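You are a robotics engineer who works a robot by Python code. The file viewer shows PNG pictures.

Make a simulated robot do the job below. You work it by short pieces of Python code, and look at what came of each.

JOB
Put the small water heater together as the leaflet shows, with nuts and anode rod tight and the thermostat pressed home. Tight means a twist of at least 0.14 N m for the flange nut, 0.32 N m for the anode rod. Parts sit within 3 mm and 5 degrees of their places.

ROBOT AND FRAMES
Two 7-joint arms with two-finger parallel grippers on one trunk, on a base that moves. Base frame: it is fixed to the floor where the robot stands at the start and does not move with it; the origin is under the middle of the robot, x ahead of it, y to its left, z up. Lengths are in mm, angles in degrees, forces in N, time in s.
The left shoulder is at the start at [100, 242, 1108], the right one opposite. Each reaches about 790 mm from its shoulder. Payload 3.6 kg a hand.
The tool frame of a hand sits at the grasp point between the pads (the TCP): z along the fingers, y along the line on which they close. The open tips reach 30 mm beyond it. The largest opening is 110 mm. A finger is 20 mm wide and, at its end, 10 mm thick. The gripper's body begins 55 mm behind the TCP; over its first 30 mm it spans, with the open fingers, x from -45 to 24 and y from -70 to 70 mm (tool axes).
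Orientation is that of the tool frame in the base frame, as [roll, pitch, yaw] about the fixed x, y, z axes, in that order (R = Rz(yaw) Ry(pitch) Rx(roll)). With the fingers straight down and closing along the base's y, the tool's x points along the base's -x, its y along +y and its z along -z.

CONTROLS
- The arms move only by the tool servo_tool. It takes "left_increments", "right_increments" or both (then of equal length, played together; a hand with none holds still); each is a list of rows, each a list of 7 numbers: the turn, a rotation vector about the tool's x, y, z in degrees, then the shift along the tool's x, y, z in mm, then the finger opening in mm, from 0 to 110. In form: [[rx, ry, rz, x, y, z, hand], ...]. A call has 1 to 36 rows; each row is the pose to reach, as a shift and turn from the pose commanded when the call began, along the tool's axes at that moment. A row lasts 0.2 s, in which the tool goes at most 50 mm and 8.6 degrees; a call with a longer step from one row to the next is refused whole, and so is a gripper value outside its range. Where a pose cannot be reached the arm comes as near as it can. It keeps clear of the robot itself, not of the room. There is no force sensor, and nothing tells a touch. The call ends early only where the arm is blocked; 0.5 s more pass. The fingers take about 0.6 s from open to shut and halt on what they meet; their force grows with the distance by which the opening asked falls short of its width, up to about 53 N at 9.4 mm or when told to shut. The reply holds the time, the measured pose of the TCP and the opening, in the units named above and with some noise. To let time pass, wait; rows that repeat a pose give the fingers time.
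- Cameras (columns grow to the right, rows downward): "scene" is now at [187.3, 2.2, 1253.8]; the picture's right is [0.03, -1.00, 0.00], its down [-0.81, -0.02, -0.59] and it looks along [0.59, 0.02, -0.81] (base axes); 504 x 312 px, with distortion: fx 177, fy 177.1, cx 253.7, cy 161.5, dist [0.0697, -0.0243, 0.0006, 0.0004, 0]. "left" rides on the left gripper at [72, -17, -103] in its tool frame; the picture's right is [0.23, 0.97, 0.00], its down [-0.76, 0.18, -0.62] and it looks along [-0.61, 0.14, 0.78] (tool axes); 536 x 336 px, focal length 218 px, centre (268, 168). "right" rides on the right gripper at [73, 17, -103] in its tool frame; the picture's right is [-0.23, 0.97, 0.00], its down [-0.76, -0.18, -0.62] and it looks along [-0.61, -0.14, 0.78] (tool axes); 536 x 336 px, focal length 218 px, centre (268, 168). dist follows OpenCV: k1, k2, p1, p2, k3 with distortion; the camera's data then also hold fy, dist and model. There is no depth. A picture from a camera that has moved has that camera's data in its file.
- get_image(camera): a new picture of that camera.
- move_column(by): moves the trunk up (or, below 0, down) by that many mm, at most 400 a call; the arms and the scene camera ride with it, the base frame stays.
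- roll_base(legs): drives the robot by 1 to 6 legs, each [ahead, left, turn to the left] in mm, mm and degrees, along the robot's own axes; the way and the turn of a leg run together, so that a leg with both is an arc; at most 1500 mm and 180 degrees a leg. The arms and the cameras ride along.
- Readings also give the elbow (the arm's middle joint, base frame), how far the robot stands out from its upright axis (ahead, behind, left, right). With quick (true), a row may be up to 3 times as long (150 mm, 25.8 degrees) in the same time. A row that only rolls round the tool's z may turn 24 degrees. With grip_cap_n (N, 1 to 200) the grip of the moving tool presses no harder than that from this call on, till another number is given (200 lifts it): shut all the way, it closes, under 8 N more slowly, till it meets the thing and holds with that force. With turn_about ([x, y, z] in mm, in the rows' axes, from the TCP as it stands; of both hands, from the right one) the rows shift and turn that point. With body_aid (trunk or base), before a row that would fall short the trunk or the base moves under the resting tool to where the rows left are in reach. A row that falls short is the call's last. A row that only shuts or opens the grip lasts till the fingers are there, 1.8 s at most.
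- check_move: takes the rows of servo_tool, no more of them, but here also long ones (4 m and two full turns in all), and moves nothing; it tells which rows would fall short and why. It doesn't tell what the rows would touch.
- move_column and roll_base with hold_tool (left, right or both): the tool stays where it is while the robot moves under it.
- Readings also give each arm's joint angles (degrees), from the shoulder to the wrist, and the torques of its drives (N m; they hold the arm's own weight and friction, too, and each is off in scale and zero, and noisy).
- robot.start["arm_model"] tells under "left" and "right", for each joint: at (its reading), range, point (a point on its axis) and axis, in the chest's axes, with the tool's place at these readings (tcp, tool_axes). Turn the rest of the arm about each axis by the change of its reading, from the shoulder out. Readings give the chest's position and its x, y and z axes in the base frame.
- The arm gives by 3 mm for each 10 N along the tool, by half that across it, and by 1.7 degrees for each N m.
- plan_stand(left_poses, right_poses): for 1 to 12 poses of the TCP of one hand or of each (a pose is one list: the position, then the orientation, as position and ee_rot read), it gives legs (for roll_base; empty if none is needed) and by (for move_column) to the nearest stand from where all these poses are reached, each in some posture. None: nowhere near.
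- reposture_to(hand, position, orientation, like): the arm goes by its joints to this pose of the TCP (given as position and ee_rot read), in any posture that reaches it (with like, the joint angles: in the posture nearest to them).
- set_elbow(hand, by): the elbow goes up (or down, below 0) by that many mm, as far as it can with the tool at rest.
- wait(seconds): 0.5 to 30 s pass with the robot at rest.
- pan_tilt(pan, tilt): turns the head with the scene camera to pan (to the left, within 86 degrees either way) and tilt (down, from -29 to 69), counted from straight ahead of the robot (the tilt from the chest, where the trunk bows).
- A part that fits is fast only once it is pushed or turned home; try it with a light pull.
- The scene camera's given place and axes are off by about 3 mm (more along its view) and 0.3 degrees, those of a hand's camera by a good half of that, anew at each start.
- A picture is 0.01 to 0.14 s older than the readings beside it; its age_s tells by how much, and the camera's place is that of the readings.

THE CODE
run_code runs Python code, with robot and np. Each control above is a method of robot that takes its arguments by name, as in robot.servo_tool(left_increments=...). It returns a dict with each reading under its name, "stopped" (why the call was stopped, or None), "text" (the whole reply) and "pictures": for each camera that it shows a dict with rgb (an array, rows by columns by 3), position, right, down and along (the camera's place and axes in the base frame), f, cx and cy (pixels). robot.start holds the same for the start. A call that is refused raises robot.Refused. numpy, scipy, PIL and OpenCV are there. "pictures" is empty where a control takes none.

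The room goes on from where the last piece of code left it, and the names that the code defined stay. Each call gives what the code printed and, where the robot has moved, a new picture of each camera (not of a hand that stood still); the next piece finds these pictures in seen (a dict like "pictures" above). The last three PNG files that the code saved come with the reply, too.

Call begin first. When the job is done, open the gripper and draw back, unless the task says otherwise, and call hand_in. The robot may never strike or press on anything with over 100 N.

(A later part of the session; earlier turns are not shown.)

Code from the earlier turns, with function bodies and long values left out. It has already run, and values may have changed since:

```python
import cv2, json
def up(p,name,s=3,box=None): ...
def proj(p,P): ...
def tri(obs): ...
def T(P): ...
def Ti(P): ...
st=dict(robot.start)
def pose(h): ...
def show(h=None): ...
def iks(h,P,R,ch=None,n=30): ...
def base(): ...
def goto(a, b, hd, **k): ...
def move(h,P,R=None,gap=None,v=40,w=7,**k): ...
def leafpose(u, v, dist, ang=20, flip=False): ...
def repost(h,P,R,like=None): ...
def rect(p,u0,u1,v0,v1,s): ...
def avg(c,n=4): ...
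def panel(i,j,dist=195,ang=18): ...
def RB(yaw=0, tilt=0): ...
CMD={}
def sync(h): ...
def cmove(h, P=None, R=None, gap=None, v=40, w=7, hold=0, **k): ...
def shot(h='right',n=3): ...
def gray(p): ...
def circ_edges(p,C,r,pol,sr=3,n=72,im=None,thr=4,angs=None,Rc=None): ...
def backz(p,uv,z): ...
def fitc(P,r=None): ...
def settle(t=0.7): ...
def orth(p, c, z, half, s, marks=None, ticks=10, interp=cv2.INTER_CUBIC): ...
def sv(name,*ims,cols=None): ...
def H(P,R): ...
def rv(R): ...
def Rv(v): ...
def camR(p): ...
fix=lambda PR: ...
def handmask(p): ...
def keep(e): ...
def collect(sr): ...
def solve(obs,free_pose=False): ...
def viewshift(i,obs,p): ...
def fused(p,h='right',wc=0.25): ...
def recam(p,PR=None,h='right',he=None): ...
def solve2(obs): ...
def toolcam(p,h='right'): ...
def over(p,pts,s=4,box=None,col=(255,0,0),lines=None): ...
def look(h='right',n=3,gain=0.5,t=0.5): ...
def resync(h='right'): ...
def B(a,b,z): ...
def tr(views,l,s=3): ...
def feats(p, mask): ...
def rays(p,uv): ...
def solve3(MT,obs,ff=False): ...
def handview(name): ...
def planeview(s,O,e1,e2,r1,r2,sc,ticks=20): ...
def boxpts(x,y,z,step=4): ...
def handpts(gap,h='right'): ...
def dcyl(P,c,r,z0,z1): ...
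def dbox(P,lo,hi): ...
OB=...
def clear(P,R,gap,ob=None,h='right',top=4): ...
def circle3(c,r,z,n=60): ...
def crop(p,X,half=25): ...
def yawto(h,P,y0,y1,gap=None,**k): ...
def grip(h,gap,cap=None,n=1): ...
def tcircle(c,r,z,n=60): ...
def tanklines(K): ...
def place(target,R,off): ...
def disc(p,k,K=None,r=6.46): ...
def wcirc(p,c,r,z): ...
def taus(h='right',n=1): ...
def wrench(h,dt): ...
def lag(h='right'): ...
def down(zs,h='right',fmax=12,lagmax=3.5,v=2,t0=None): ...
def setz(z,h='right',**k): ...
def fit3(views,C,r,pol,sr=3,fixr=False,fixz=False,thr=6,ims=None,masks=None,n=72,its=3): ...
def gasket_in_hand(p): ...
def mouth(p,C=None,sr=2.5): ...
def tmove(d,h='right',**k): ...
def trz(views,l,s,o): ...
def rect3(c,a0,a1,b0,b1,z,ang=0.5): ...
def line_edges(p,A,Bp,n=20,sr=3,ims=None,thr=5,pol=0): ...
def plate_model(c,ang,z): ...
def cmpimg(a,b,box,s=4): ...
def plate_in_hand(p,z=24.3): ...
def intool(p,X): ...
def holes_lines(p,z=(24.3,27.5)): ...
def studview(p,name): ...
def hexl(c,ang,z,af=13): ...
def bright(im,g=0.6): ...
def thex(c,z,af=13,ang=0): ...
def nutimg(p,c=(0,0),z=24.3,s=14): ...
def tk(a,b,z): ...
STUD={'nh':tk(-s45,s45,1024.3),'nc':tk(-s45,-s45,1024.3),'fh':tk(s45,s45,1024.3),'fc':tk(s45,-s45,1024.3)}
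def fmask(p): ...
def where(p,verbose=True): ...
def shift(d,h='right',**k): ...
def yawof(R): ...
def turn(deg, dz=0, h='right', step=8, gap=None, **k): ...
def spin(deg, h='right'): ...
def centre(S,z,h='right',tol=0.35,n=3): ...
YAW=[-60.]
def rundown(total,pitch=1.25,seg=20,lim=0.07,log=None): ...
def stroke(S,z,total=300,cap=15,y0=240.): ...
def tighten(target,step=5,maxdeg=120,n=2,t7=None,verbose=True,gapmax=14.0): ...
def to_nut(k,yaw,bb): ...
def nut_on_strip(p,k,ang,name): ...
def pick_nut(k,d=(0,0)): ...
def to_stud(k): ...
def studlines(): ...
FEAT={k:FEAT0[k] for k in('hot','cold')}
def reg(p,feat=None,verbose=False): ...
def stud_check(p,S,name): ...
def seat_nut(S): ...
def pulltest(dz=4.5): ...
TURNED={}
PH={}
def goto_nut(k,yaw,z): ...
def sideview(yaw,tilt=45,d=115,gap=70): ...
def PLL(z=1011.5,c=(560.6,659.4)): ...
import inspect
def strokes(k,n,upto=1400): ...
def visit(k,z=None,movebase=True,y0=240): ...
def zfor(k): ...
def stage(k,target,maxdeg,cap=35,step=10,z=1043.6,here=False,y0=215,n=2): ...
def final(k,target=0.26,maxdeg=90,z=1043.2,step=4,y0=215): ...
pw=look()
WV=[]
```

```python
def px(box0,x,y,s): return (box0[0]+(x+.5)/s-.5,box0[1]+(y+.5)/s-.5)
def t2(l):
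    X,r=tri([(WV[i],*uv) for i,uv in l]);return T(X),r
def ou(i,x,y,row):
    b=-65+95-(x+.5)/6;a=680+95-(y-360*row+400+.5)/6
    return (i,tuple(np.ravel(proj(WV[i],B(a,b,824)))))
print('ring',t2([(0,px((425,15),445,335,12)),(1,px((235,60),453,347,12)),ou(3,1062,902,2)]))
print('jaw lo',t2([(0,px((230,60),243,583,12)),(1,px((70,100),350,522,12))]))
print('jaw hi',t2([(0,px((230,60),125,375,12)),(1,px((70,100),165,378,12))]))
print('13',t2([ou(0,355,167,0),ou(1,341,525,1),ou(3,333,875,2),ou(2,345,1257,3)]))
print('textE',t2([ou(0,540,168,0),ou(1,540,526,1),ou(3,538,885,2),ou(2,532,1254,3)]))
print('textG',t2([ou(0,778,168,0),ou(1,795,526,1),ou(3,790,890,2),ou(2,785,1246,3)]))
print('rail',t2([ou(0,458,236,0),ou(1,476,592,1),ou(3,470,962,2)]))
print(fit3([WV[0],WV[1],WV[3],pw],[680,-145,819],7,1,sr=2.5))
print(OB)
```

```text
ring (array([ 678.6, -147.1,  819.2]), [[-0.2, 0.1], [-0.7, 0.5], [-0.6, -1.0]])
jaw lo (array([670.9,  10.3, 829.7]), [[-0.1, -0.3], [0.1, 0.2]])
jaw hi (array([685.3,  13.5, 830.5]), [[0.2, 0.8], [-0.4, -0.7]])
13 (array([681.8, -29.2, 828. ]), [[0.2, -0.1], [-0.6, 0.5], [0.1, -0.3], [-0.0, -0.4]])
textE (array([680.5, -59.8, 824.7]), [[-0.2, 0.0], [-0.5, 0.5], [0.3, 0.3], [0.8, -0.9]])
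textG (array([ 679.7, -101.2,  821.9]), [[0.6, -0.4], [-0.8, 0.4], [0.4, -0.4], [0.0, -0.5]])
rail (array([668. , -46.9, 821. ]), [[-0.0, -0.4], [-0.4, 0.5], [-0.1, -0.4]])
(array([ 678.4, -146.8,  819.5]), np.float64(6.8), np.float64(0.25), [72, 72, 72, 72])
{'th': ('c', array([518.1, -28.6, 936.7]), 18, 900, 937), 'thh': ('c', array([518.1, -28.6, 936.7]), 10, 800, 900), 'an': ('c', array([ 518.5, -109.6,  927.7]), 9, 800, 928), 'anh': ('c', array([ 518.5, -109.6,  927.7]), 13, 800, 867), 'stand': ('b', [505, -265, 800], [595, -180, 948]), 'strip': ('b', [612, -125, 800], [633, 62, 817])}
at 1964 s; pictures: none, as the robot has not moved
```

```python
print(FEAT)
def frame(u):
    u=np.array(u,float);u/=np.linalg.norm(u);z=np.array([0,0,-1.]);z=z-u*(z@u);z/=np.linalg.norm(z);y=np.cross(z,u)
    return np.c_[Ti(u),Ti(y),Ti(z)]
al=np.radians(1.5);be=np.radians(4.8)
RW=frame([np.sin(al)*np.cos(be),np.cos(al)*np.cos(be),np.sin(be)])
GW=np.array([680.7,-60.0,822.4])   # handle mid-plane point to be gripped
PWG=Ti(GW)-RW[:,2]*22.5;print(T(PWG),rv(RB(-88.5).T@RW))
yawto('right',B(680,-70,930),90,-88.5,gap=30);YAW[0]=-88.5;show('right')
cmove('right',PWG-RW[:,2]*40,RW,v=15);look();cmove('right',PWG-RW[:,2]*20,RW,v=8);p=look();show('right')
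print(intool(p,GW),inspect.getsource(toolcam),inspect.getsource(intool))
sv('a.png',orth(p,(680,-30),826,50,10,marks=[(GW[0],GW[1],1)]))
```

```text
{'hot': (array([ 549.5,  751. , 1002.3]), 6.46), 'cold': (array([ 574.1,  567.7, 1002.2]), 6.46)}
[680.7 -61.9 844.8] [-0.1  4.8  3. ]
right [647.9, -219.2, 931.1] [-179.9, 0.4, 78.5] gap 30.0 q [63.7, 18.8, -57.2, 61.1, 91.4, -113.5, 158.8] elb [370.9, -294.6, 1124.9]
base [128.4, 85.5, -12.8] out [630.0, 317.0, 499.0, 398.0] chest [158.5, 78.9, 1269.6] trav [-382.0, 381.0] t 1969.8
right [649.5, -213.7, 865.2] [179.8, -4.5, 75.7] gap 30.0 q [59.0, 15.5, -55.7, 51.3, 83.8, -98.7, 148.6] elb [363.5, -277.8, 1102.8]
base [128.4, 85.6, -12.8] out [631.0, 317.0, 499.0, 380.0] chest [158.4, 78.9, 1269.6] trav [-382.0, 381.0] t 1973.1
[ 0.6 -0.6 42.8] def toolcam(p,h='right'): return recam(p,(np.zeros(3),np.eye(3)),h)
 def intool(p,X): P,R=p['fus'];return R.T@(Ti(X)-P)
at 1973 s; pictures: scene, right, a.png
```

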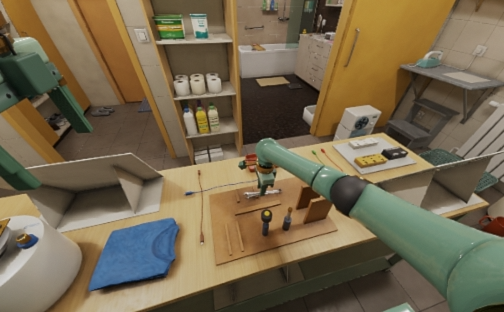

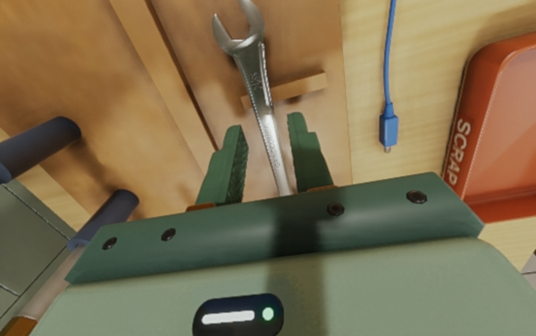

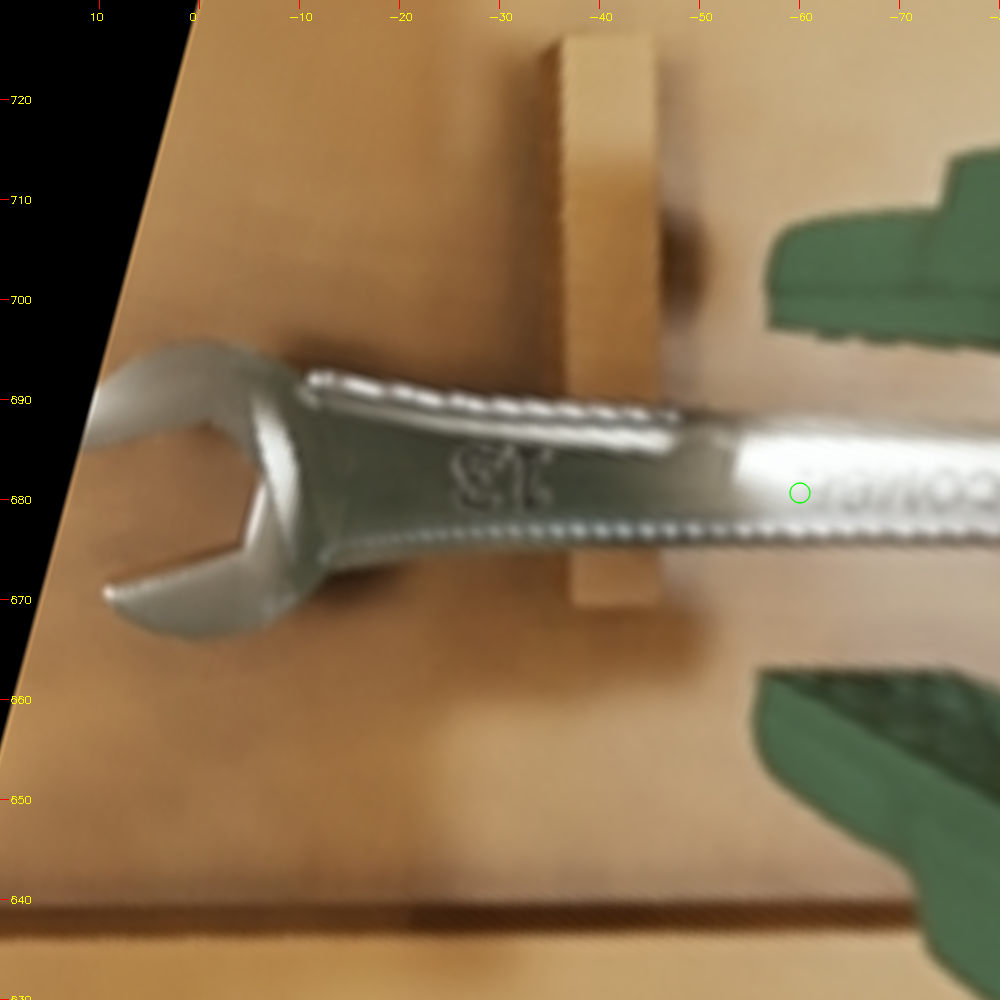

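```python
GW=np.array([681.2,-59.0,822.5]);PWG=Ti(GW)-RW[:,2]*22.5
t0=taus('right',2)
cmove('right',PWG-RW[:,2]*8,RW,v=4,gap=24);look();cmove('right',PWG,RW,v=2);pg0=look(gain=0);print(wrench('right',taus('right',2)-t0),lag(),intool(pg0,GW))
grip('right',0,20);settle();print(st['right_finger_gap']);grip('right',0,200);pg=look(gain=0);print(st['right_finger_gap'],lag())
WHOME=pg['fus'];print(T(WHOME[0]),rv(RW.T@WHOME[1]))
setz(CMD['right'][0][2]+10,v=3);setz(900,v=10);pl=look();print(st['right_finger_gap'])
sv('a.png',over(pg,[],4,(190,0,340,200)),over(pl,[],4,(190,0,340,200)))
```

```text
[ 0.1 -0.8 -0.1  0.1  0.   0. ] [-0.   1.8  0.4] [-1.1 -0.  21.8]
13.5
12.9 [-0.8  0.1  0.3]
[680.5 -60.4 844.6] [-0.   0.2 -0.1]
12.9
at 1984 s; pictures: scene, right, a.png
```

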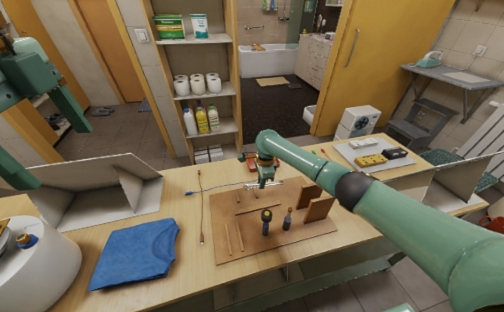

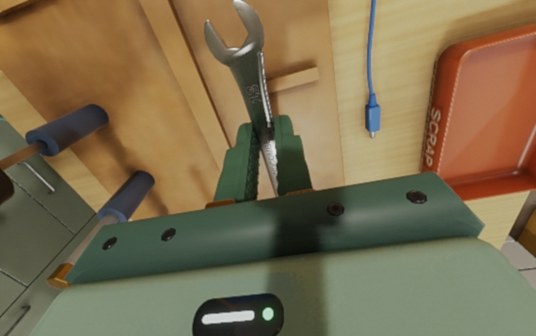

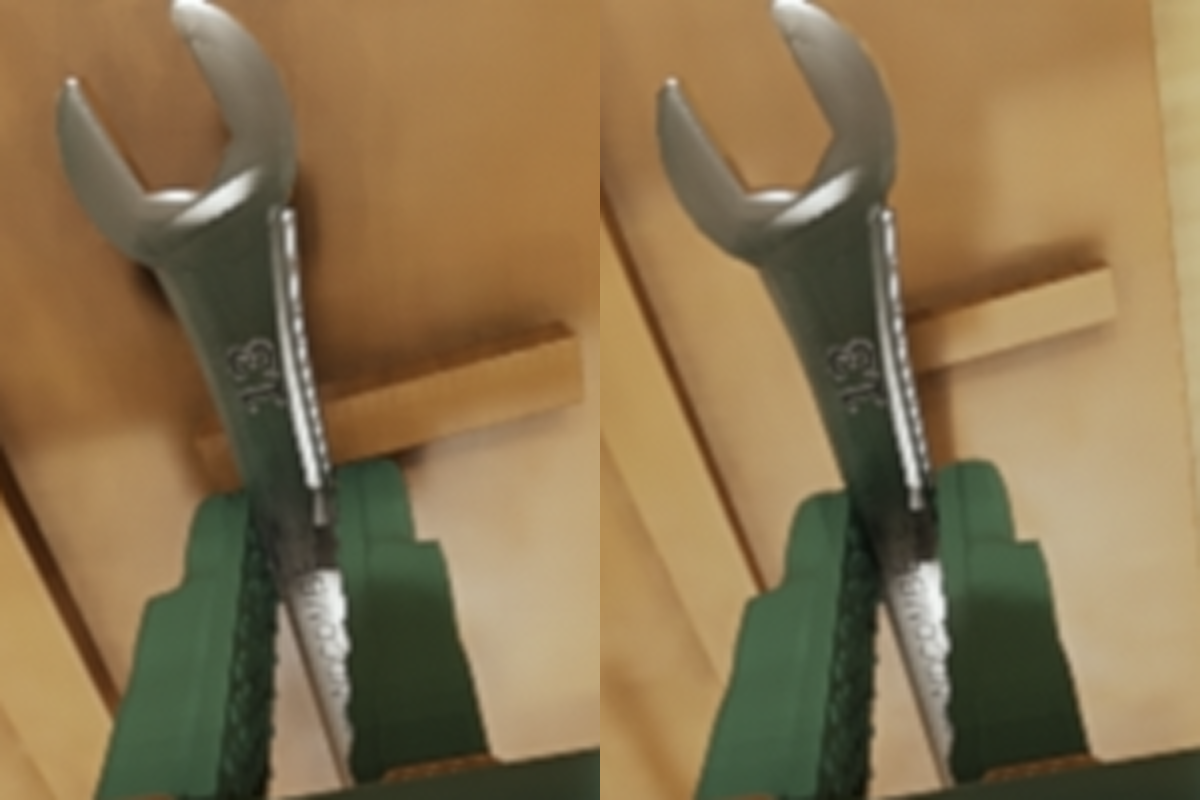

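```python
def torth(p,c,z,half,s,lines=None,h='right'):
    # tool-frame view: up=+x, right=+y
    q=toolcam(p,h);n=int(2*half*s);t=(np.arange(n)+.5)/s-half
    X,Y=np.meshgrid(c[0]-t,c[1]+t,indexing='ij')
    uv=proj(q,np.stack([X.ravel(),Y.ravel(),np.full(X.size,float(z))],-1)).reshape(n,n,2).astype(np.float32)
    im=cv2.remap(q['rgb'],uv[...,0],uv[...,1],cv2.INTER_CUBIC)
    f=lambda x,y:(int(round(((y-c[1]+half)*s-.5)*16)),int(round(((c[0]-x+half)*s-.5)*16)))
    for x in np.arange(np.ceil((c[0]-half)/5)*5,c[0]+half,5):
        yy=f(x,0)[1]//16;cv2.line(im,(0,yy),(8,yy),(255,0,0),1);cv2.putText(im,str(int(x)),(10,yy+4),0,0.4,(255,255,0),1)
    for y in np.arange(np.ceil((c[1]-half)/5)*5,c[1]+half,5):
        xx=f(0,y)[0]//16;cv2.line(im,(xx,n-9),(xx,n),(255,0,0),1);cv2.putText(im,str(int(y)),(xx-8,n-12),0,0.4,(255,255,0),1)
    for L in lines or []:
        col=(0,255,0)
        if isinstance(L,tuple):L,col=L
        for a,b in zip(L[:-1],L[1:]):cv2.line(im,f(*a[:2]),f(*b[:2]),col,1,cv2.LINE_AA,4)
    return im
sv('a.png',torth(pl,(58,0),19.6,20,20),torth(pg,(58,0),19.6,20,20))
```

```text
at 1984 s; pictures: a.png
```

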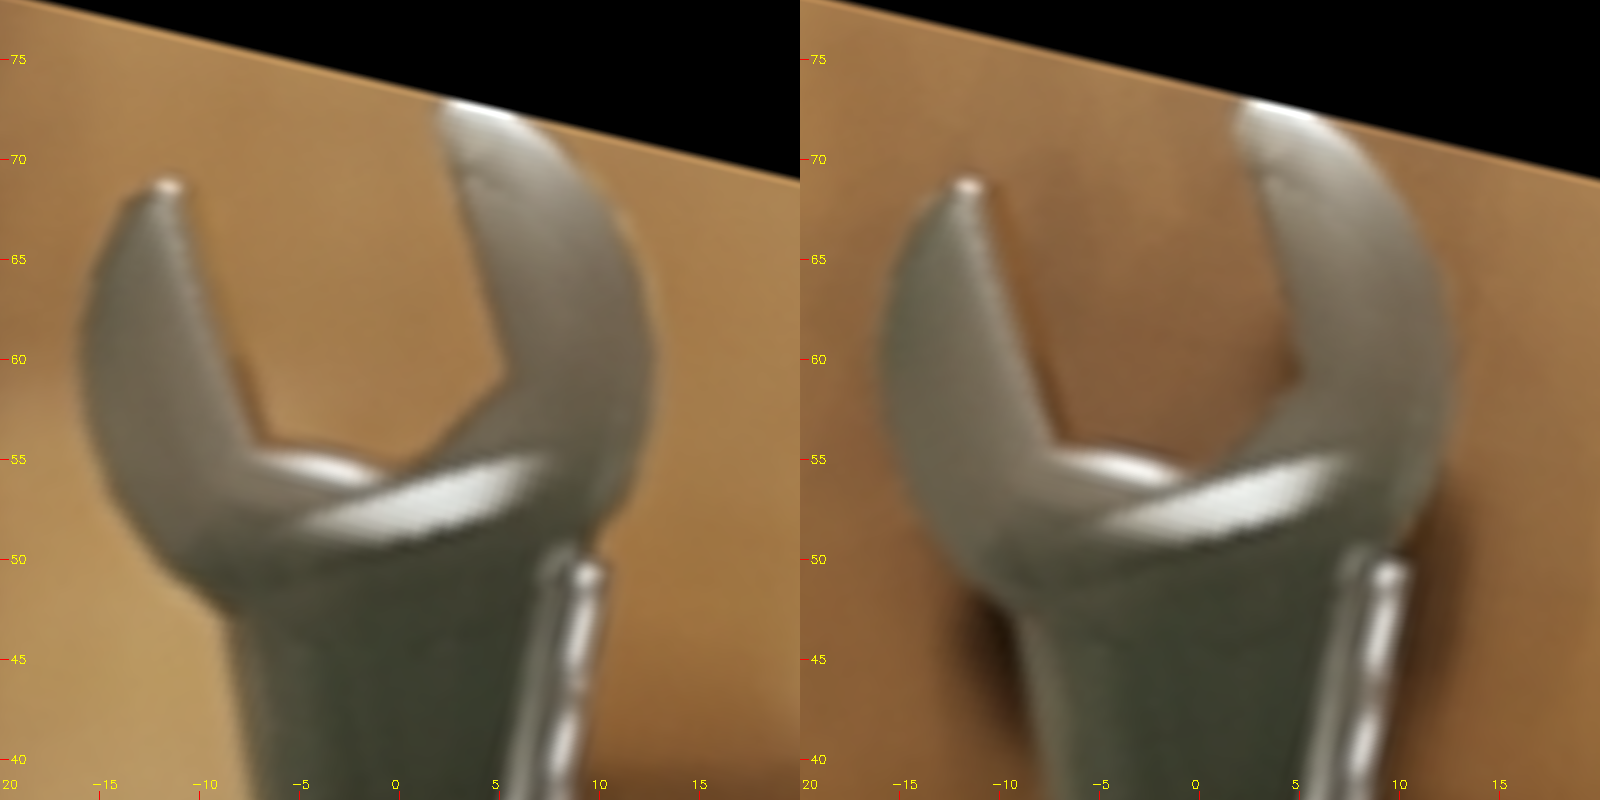

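```python
print(intool(pg,[670.9,10.3,829.7]),intool(pg,[685.3,13.5,830.5]),intool(pg,[681.8,-29.2,828.]),intool(pg,[680.5,-59.8,824.7]),intool(pg,[678.4,-146.8,819.5]))
JA=15.3;JD=np.array([np.cos(np.radians(JA)),-np.sin(np.radians(JA)),0]);JN=np.array([np.sin(np.radians(JA)),np.cos(np.radians(JA)),0])
JZ=22.2;J=JD*60.7+JN*14.27+[0,0,JZ]
def jpose(S,Y,z,back=0):
    R=RB(Y);return B(S[0],S[1],z)-R@(J+JD*back),R
cmove('right',B(660,-60,1000),RB(-60),v=25);yawto('right',B(560,-60,1140),-60,180);YAW[0]=180.
goto(50,750,0);resync()
for k,l in dict(fh=5,nh=15,nc=6,fc=13).items(): PH[k]=(PH[k]+l)%60;TURNED[k]-=l
print(PH)
S=STUD['nh'];Y=PH['nh']-JA+180;cmove('right',*jpose(S,Y,1090));YAW[0]=Y;look();cmove('right',*jpose(S,Y,1036),v=12);p=look();show('right');reg(p,verbose=True)
X=intool(p,[*S[:2],1017.7]);print(X)
sv('a.png',torth(p,(60,-2),X[2],16,25))
```

```text
[ 68.9 -11.4  21. ] [72.5  3.  20.5] [29.7  0.5 19.3] [-1.1 -0.  19.9] [-88.3   0.1  17.5]
base bench [ 44.5 751.1] -0.29999999999999893
{'fh': 39.0, 'nh': 24.0, 'fc': 31.0, 'nc': 30.0}
right [596.6, 562.4, 1059.7] [-179.9, -0.2, -3.9] gap 12.9 q [74.9, 23.8, -70.8, 109.5, 125.5, -134.1, -58.5] elb [462.7, 314.2, 1174.8]
base [209.8, 722.3, -13.1] out [508.0, 308.0, 499.0, 408.0] chest [245.4, 715.2, 1268.8] trav [-383.0, 380.0] t 2001.8
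[61.4 -2.8 41.5]
at 2002 s; pictures: scene, right, left, a.png
```

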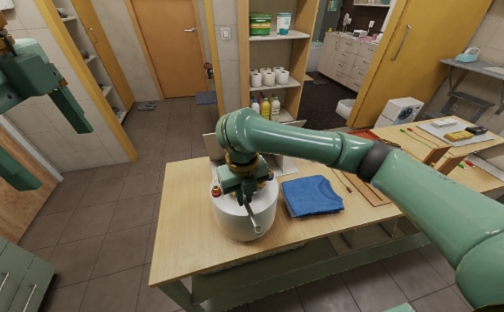

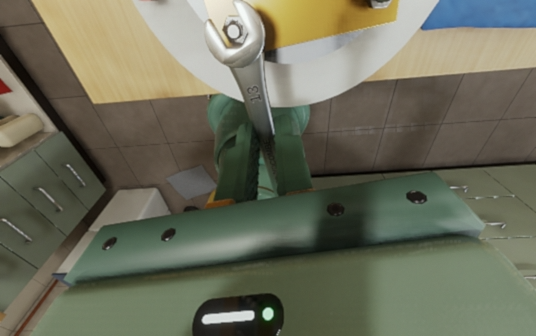

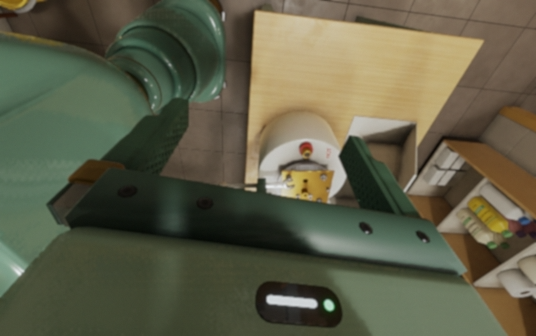

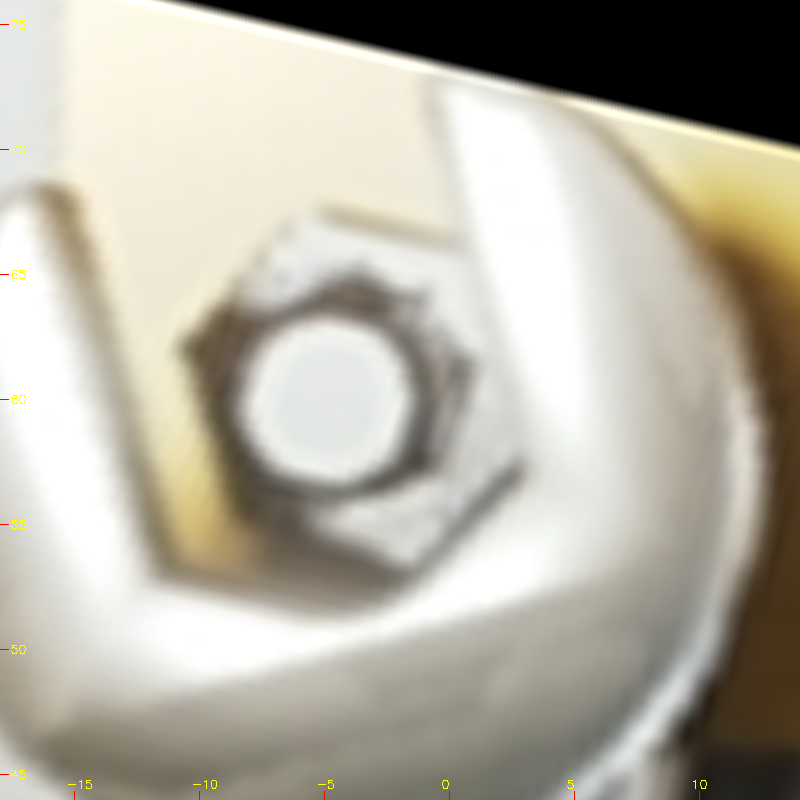

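```python
def jawlines(z=None):
    c=JD*60.7+JN*14.27
    P=lambda d,n:(c+JD*d+JN*n)[:2]
    a=np.radians(60*np.arange(7));r=7.5
    return [np.array([P(r*np.cos(t),r*np.sin(t)) for t in a]),(np.array([P(-9,0),P(22,0)]),(255,0,0))]
def hexat(d,n,ang=0,r=7.5):
    c=JD*(60.7+d)+JN*(14.27+n);a=np.radians(60*np.arange(7)-ang)
    return np.array([(c+JD*r*np.cos(t)+JN*r*np.sin(t))[:2] for t in a])
def jn(X): X=np.array([X[0],X[1],0.]);return np.array([X@JD-60.7,X@JN-14.27])
def toworld(p,X): P,R=p['fus'];return T(P+R@np.array(X,float))
SE=toworld(p,[60.3,-3.7,41.5]);print(SE)
cmove('right',*jpose(SE,Y,1036,11),v=8);t0=taus('right',3);cmove('right',*jpose(SE,Y,1020,11),v=4);look();cmove('right',*jpose(SE,Y,1015.2,11),v=2);p=look(gain=0)
X=intool(p,[*SE[:2],1017.7]);print(X,jn(X),wrench('right',taus('right',2)-t0),lag())
sv('a.png',torth(p,(62,-2),X[2],16,25,lines=[hexat(*jn(X)),jawlines()[1]]),torth(p,(62,-2),X[2],16,25))
```

```text
[ 515.8  694.  1017.7]
[73.8 -6.3 21. ] [12.2 -0.8] [ 2.7 -2.6  1.6 -0.2  0.1 -0.3] [-0.6 -1.1  0.6]
at 2007 s; pictures: scene, right, a.png
```

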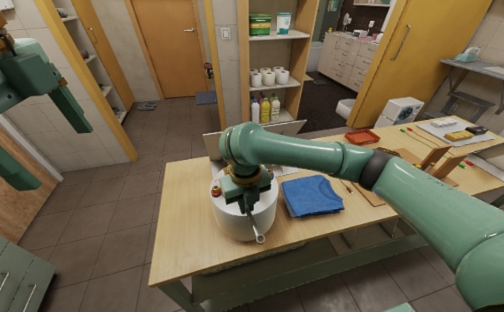

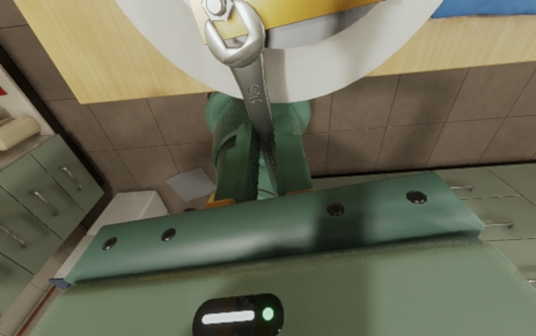

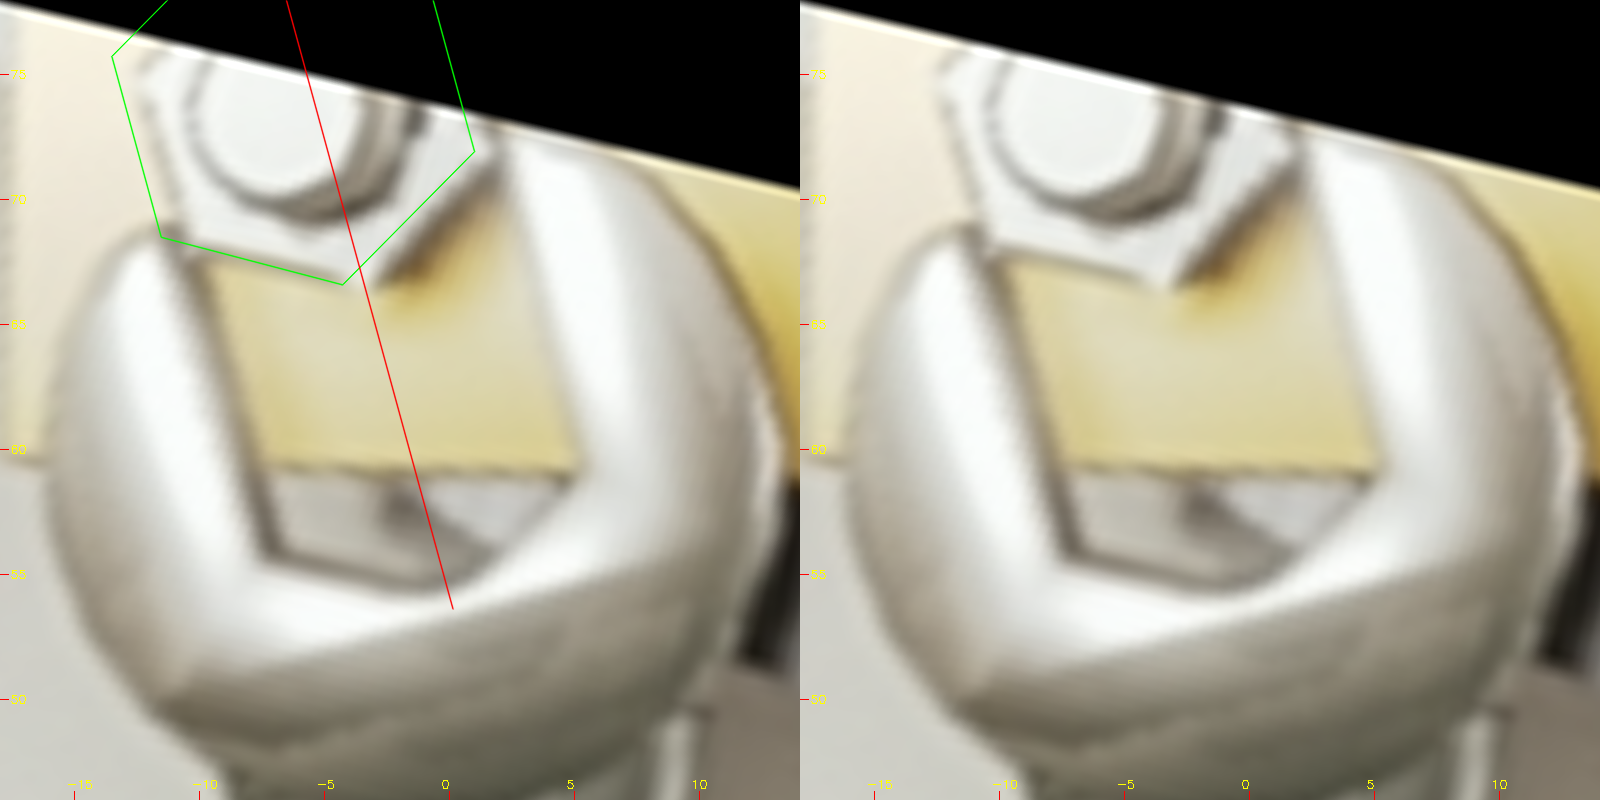

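```python
def jforce(t0,n=2):
    w=wrench('right',taus('right',n)-t0);R=CMD['right'][1];F=R.T@Ti(w[:3])
    r=-T(R@J)/1000;Tn=w[5]+r[0]*w[1]-r[1]*w[0]
    return np.array([F@JD,F@JN,w[2]]),Tn
def slide(dists,t0,fmax=9):
    for d in dists:
        P,R=CMD['right'];cmove('right',P+R@JD*d,R,v=1.5)
        F,Tn=jforce(t0);l=R.T@(pose('right')[0]-CMD['right'][0]);print('F d,n,up',F,'T',round(Tn,2),'lag d,n',round(l@JD,1),round(l@JN,1))
        if F[0]<-fmax or abs(F[1])>fmax+4: print('stuck');return False
    return True
setz(CMD['right'][0][2]-0.7,v=1)
slide([2,2,2,2,2,1],t0);p=look(gain=0)
X=intool(p,[*SE[:2],1017.7]);print(X,jn(X))
sv('a.png',torth(p,(62,-2),X[2],16,25,lines=[hexat(*jn(X)),jawlines()[1]]),torth(p,(62,-2),X[2],16,25))
```

```text
F d,n,up [-0.5  3.8  2.3] T 0.02 lag d,n -1.1 -0.3
F d,n,up [1.  2.3 2.2] T -0.06 lag d,n -1.3 0.2
F d,n,up [0.9 2.4 2.1] T -0.04 lag d,n -0.4 -0.4
F d,n,up [0.6 2.7 2.1] T -0.0 lag d,n -2.7 -1.3
F d,n,up [1.  2.3 1.7] T -0.04 lag d,n -1.1 -0.4
F d,n,up [-0.9  3.  -0.4] T 0.02 lag d,n -1.2 0.9
[62.8 -3.5 19.4] [ 0.8 -1.1]
at 2016 s; pictures: scene, right, a.png
```

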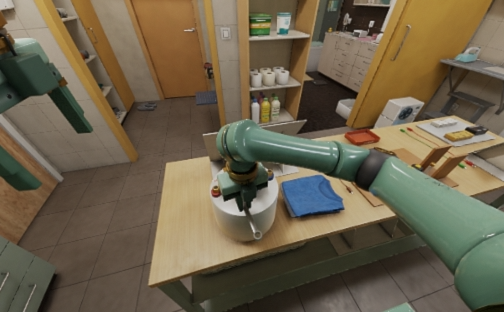

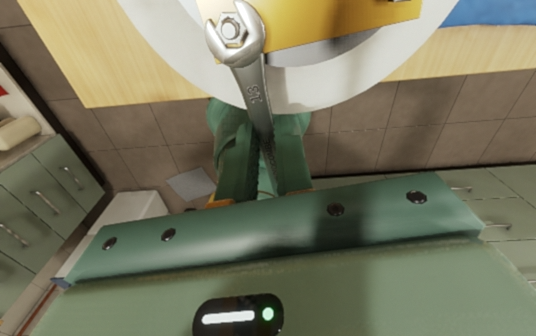

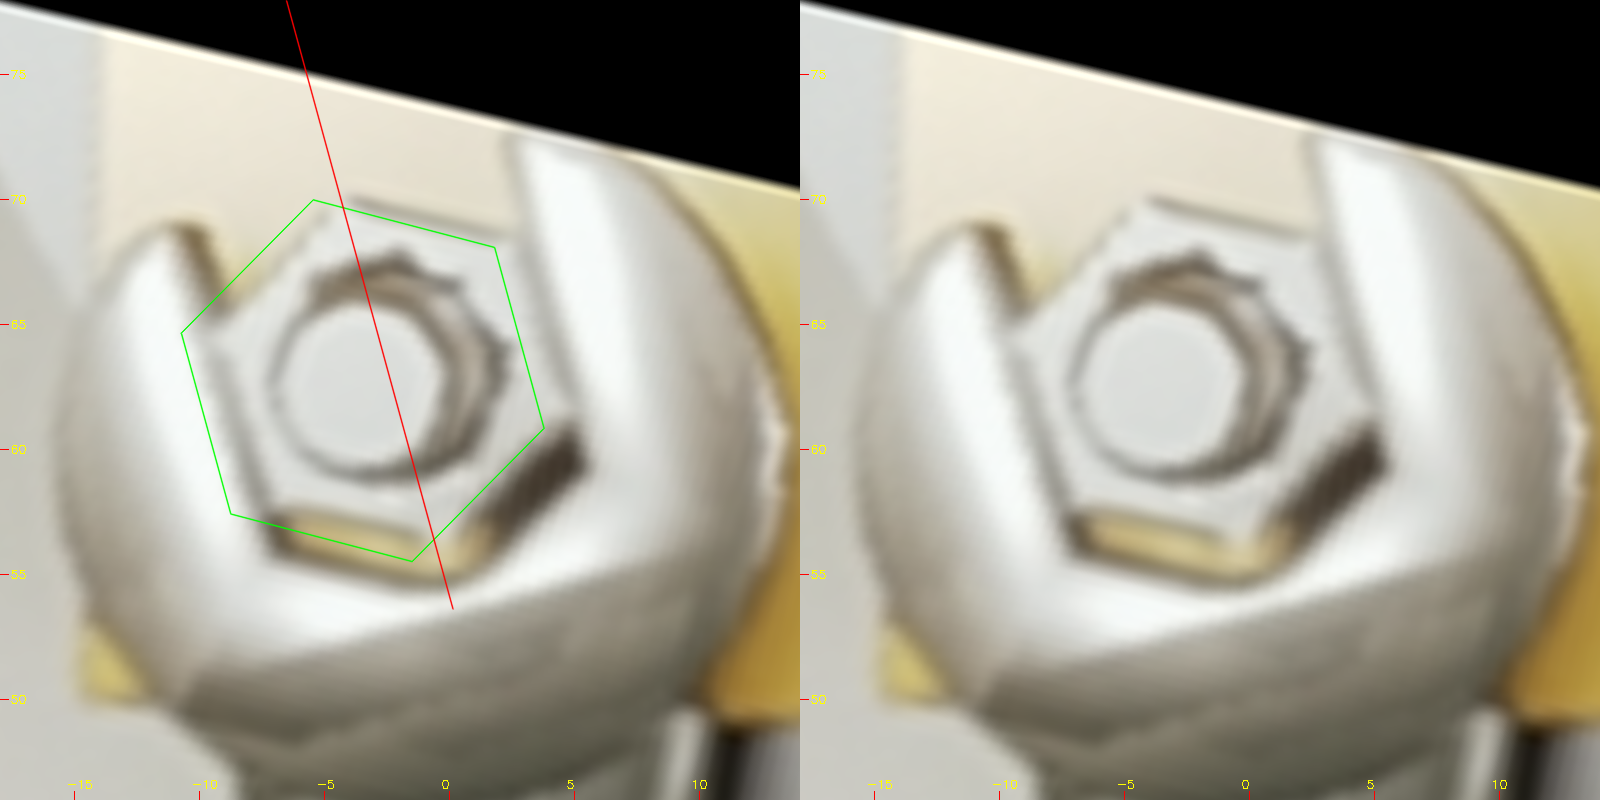

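```python
def arc(deg,C,dz=0):
    P,R=CMD['right'];c=P+R@C;R2=Rv([0,0,-deg])@R;cmove('right',c-R2@C-[0,0,dz],R2,v=4,w=2);YAW[0]-=deg
def wtight(C,t0,target=0.55,step=2,maxdeg=60,n=2):
    done=0;lg=[]
    while done<maxdeg:
        arc(step,C);done+=step;F,Tn=jforce(t0,n)
        if Tn>target*0.85:F,Tn=jforce(t0,4)
        t7=st['right_joint torques'][6]-t0[6];er=rv(CMD['right'][1].T@pose('right')[1])[2]
        print(done,'F',F,'T',round(Tn,2),'t7',round(t7,2),'rot lag',round(er,1),'gap',st['right_finger_gap'])
        if Tn>=target or abs(F[1])>16 or abs(F[0])>14:break
    return done,Tn
CN=np.array([63.1,-2.2,JZ]);t0=taus('right',4);pA=p
d,Tn=wtight(CN,t0,0.5,2,30);p=look(gain=0)
sv('a.png',torth(pA,(62,-2),19.5,16,25,lines=jawlines()),torth(p,(62,-2),19.5,16,25,lines=jawlines()))
```

```text
2 F [1.3 2.1 1.4] T 0.34 t7 0.17 rot lag -0.4 gap 12.9
4 F [-0.1  3.   2.5] T 0.4 t7 0.21 rot lag -0.4 gap 12.9
6 F [-2.9  8.8  1. ] T 1.24 t7 0.65 rot lag -1.0 gap 13.0
at 2024 s; pictures: scene, right, a.png
```

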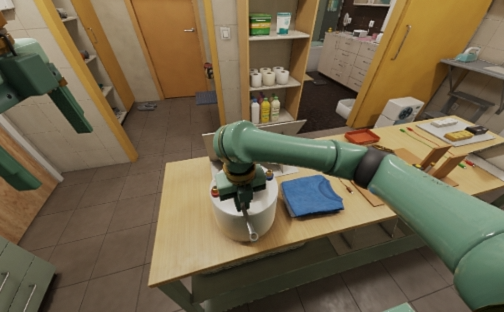

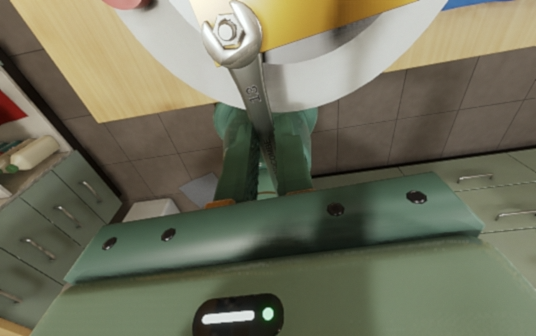

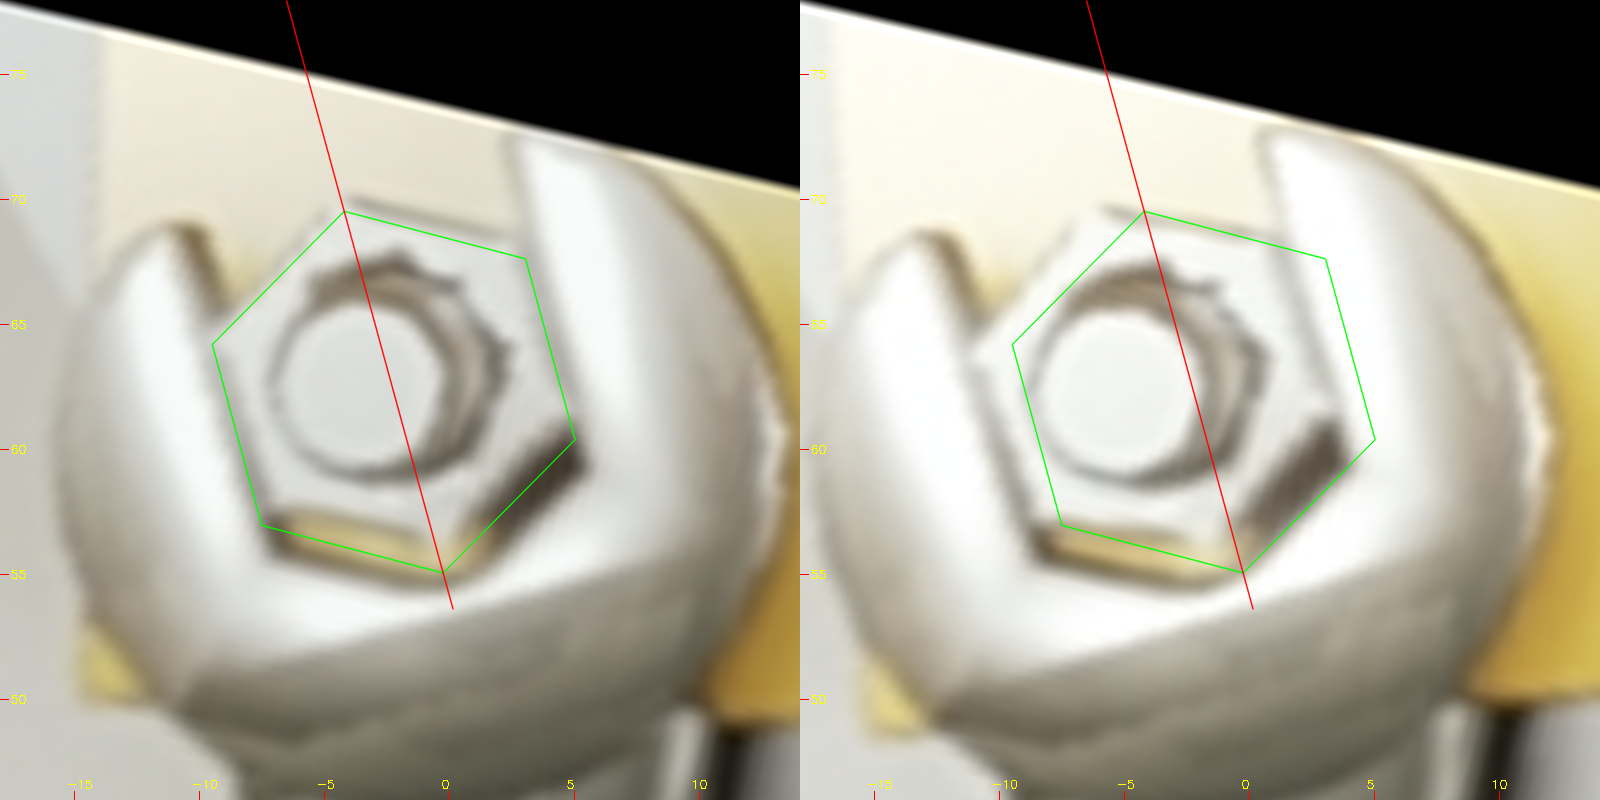

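```python
def unload(C,t0):
    for i in range(8):
        F,Tn=jforce(t0,2);print('unload',F,round(Tn,2))
        if Tn<0.1:break
        arc(-min(2,max(0.7,Tn*1.8)),C)
def off(t0,back=13):
    ok=slide([-3,-3,-3,-(back-9)],t0,fmax=12);setz(CMD['right'][0][2]+15,v=5);setz(1110,v=20);resync()
unload(CN,t0);off(t0)
PH['nh']-=2
def hover(k,Y,z=1036):
    S=STUD[k];P,R=jpose(S,Y,1085)
    yawto('right',P,YAW[0],Y,v=25);YAW[0]=Y;look();cmove('right',*jpose(S,Y,z),v=12);p=look();show('right')
    X=intool(p,[*S[:2],1017.7]);print(X,jn(X))
    sv('a.png',torth(p,(60,-2),X[2],16,25,lines=[hexat(*jn(X))]),torth(p,(60,-2),X[2],16,25))
    return p,X
Y=PH['nc']-JA+180;p,X=hover('nc',Y)
sv('b.png',torth(p,(62,-2),19.5,16,25,lines=jawlines()))
```

```text
unload [-3.5  8.4  0.4] 1.19
unload [-1.4  2.4  1.1] 0.27
unload [-1.4  2.8  1.8] 0.19
unload [ 1.8 -0.3  1.2] -0.05
F d,n,up [ 2.3 -1.3  1.7] T -0.03 lag d,n -0.9 0.3
F d,n,up [-0.1  1.3  0.2] T 0.07 lag d,n 0.3 0.8
F d,n,up [2.3 0.6 1.5] T -0.01 lag d,n -0.6 -0.4
F d,n,up [-0.3 -1.4  1.4] T 0.04 lag d,n -1.6 -0.9
right [589.8, 478.9, 1057.6] [-179.6, -0.1, 2.2] gap 12.9 q [71.2, 37.1, -65.2, 113.5, 126.3, -134.4, -74.6] elb [416.3, 258.0, 1174.6]
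base [209.8, 722.3, -13.1] out [519.0, 308.0, 499.0, 480.0] chest [244.1, 716.4, 1269.7] trav [-383.0, 380.0] t 2039.3
[61.4 -1.8 40. ] [-1.   0.2]
at 2039 s; pictures: scene, right, a.png, b.png
```

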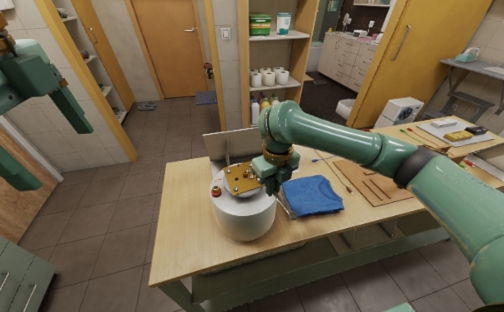

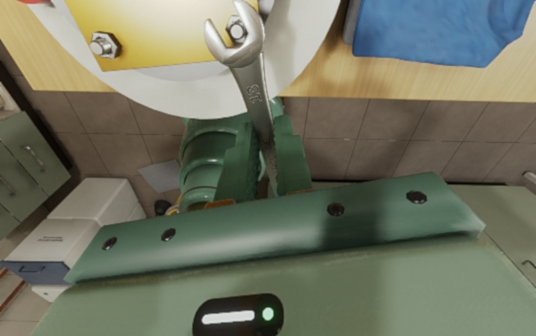

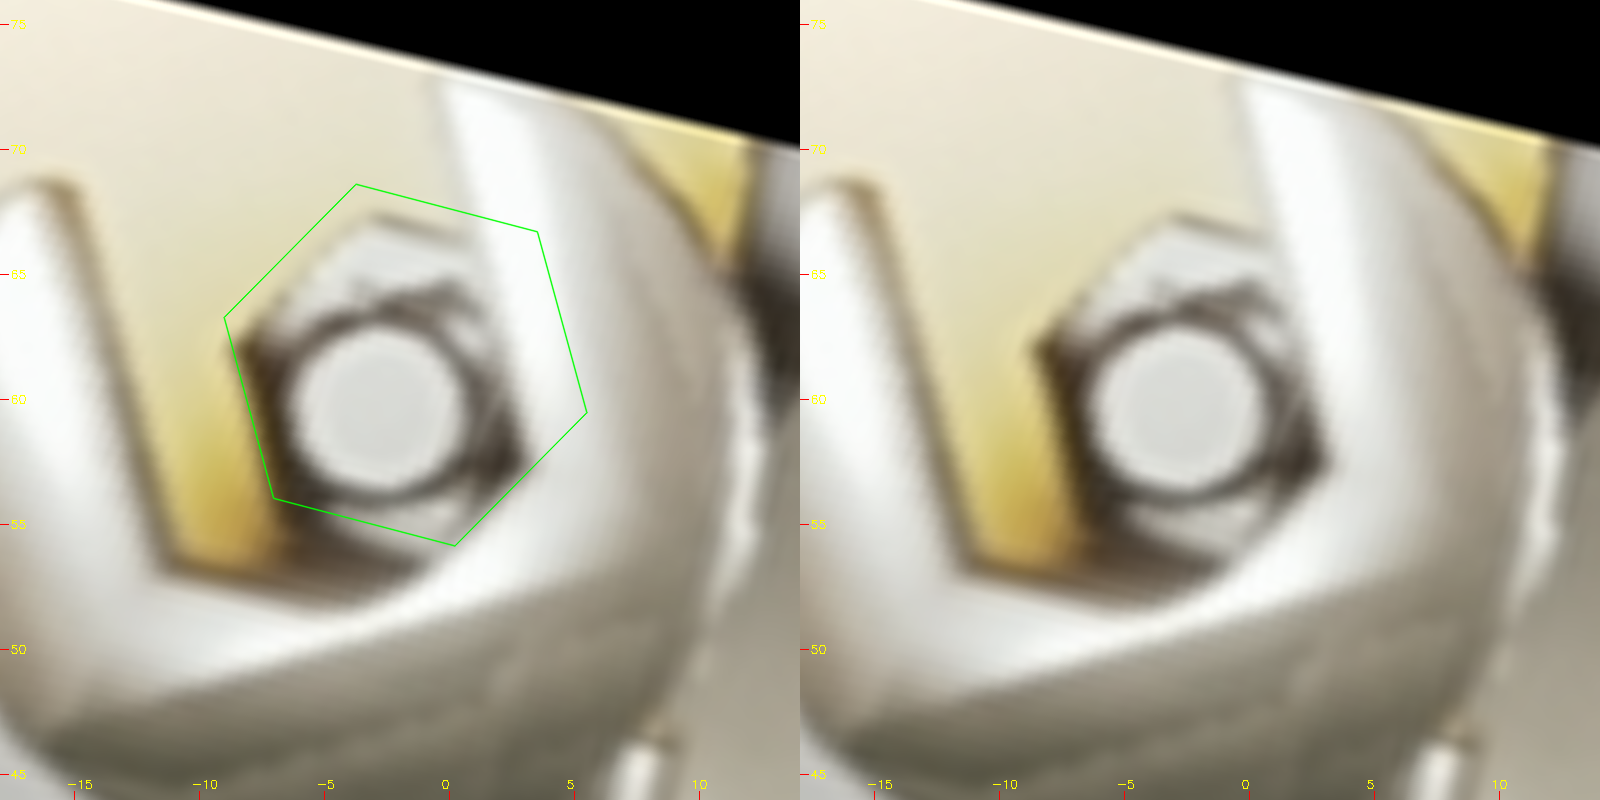

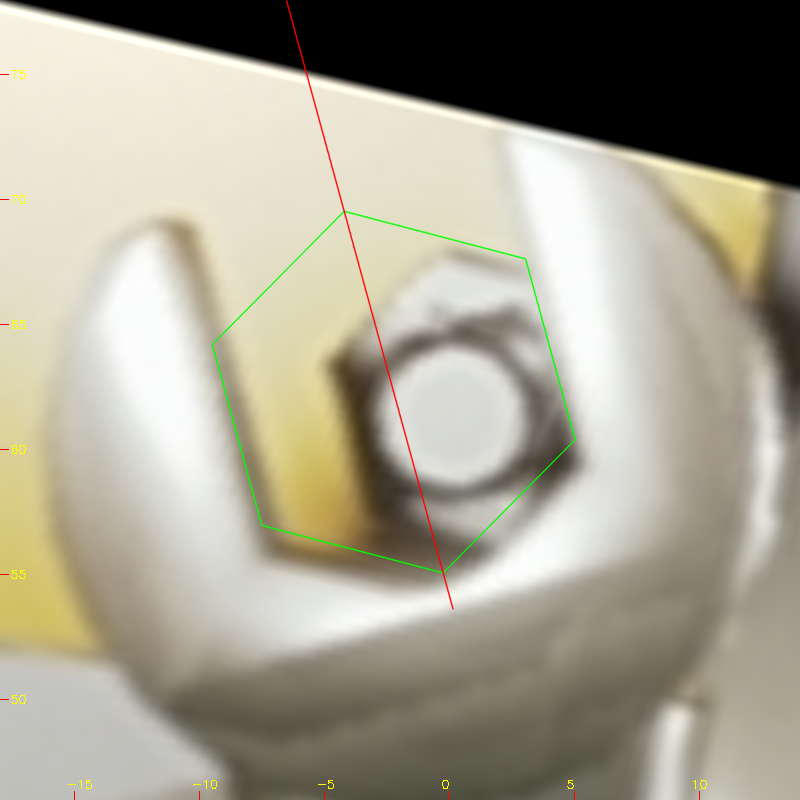

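```python
def mouth(SE,Y,zm=1014.8,ztop=1017.7,back=12,zh=1036):
    YAW[0]=Y;cmove('right',*jpose(SE,Y,zh,back),v=8);cmove('right',*jpose(SE,Y,zm+7,back),v=4);look();t0=taus('right',3);cmove('right',*jpose(SE,Y,zm,back),v=2);p=look(gain=0)
    X=intool(p,[*SE[:2],ztop]);print(X,jn(X),jforce(t0),lag())
    sv('a.png',torth(p,(62,-2),X[2],16,25,lines=[hexat(*jn(X)),jawlines()[1]]))
    return p,t0,X
SE=toworld(p,[60.2,-1.1,40.0]);print(SE);Y-=1
p,t0,X=mouth(SE,Y)
```

```text
[ 526.7  613.8 1017.7]
[73.9 -4.2 19.1] [11.7  1.2] (array([ 0.4, -0.1, -0.1]), np.float64(-0.007325387487993939)) [ 0.1  0.6 -0.5]
at 2045 s; pictures: scene, right, a.png
```

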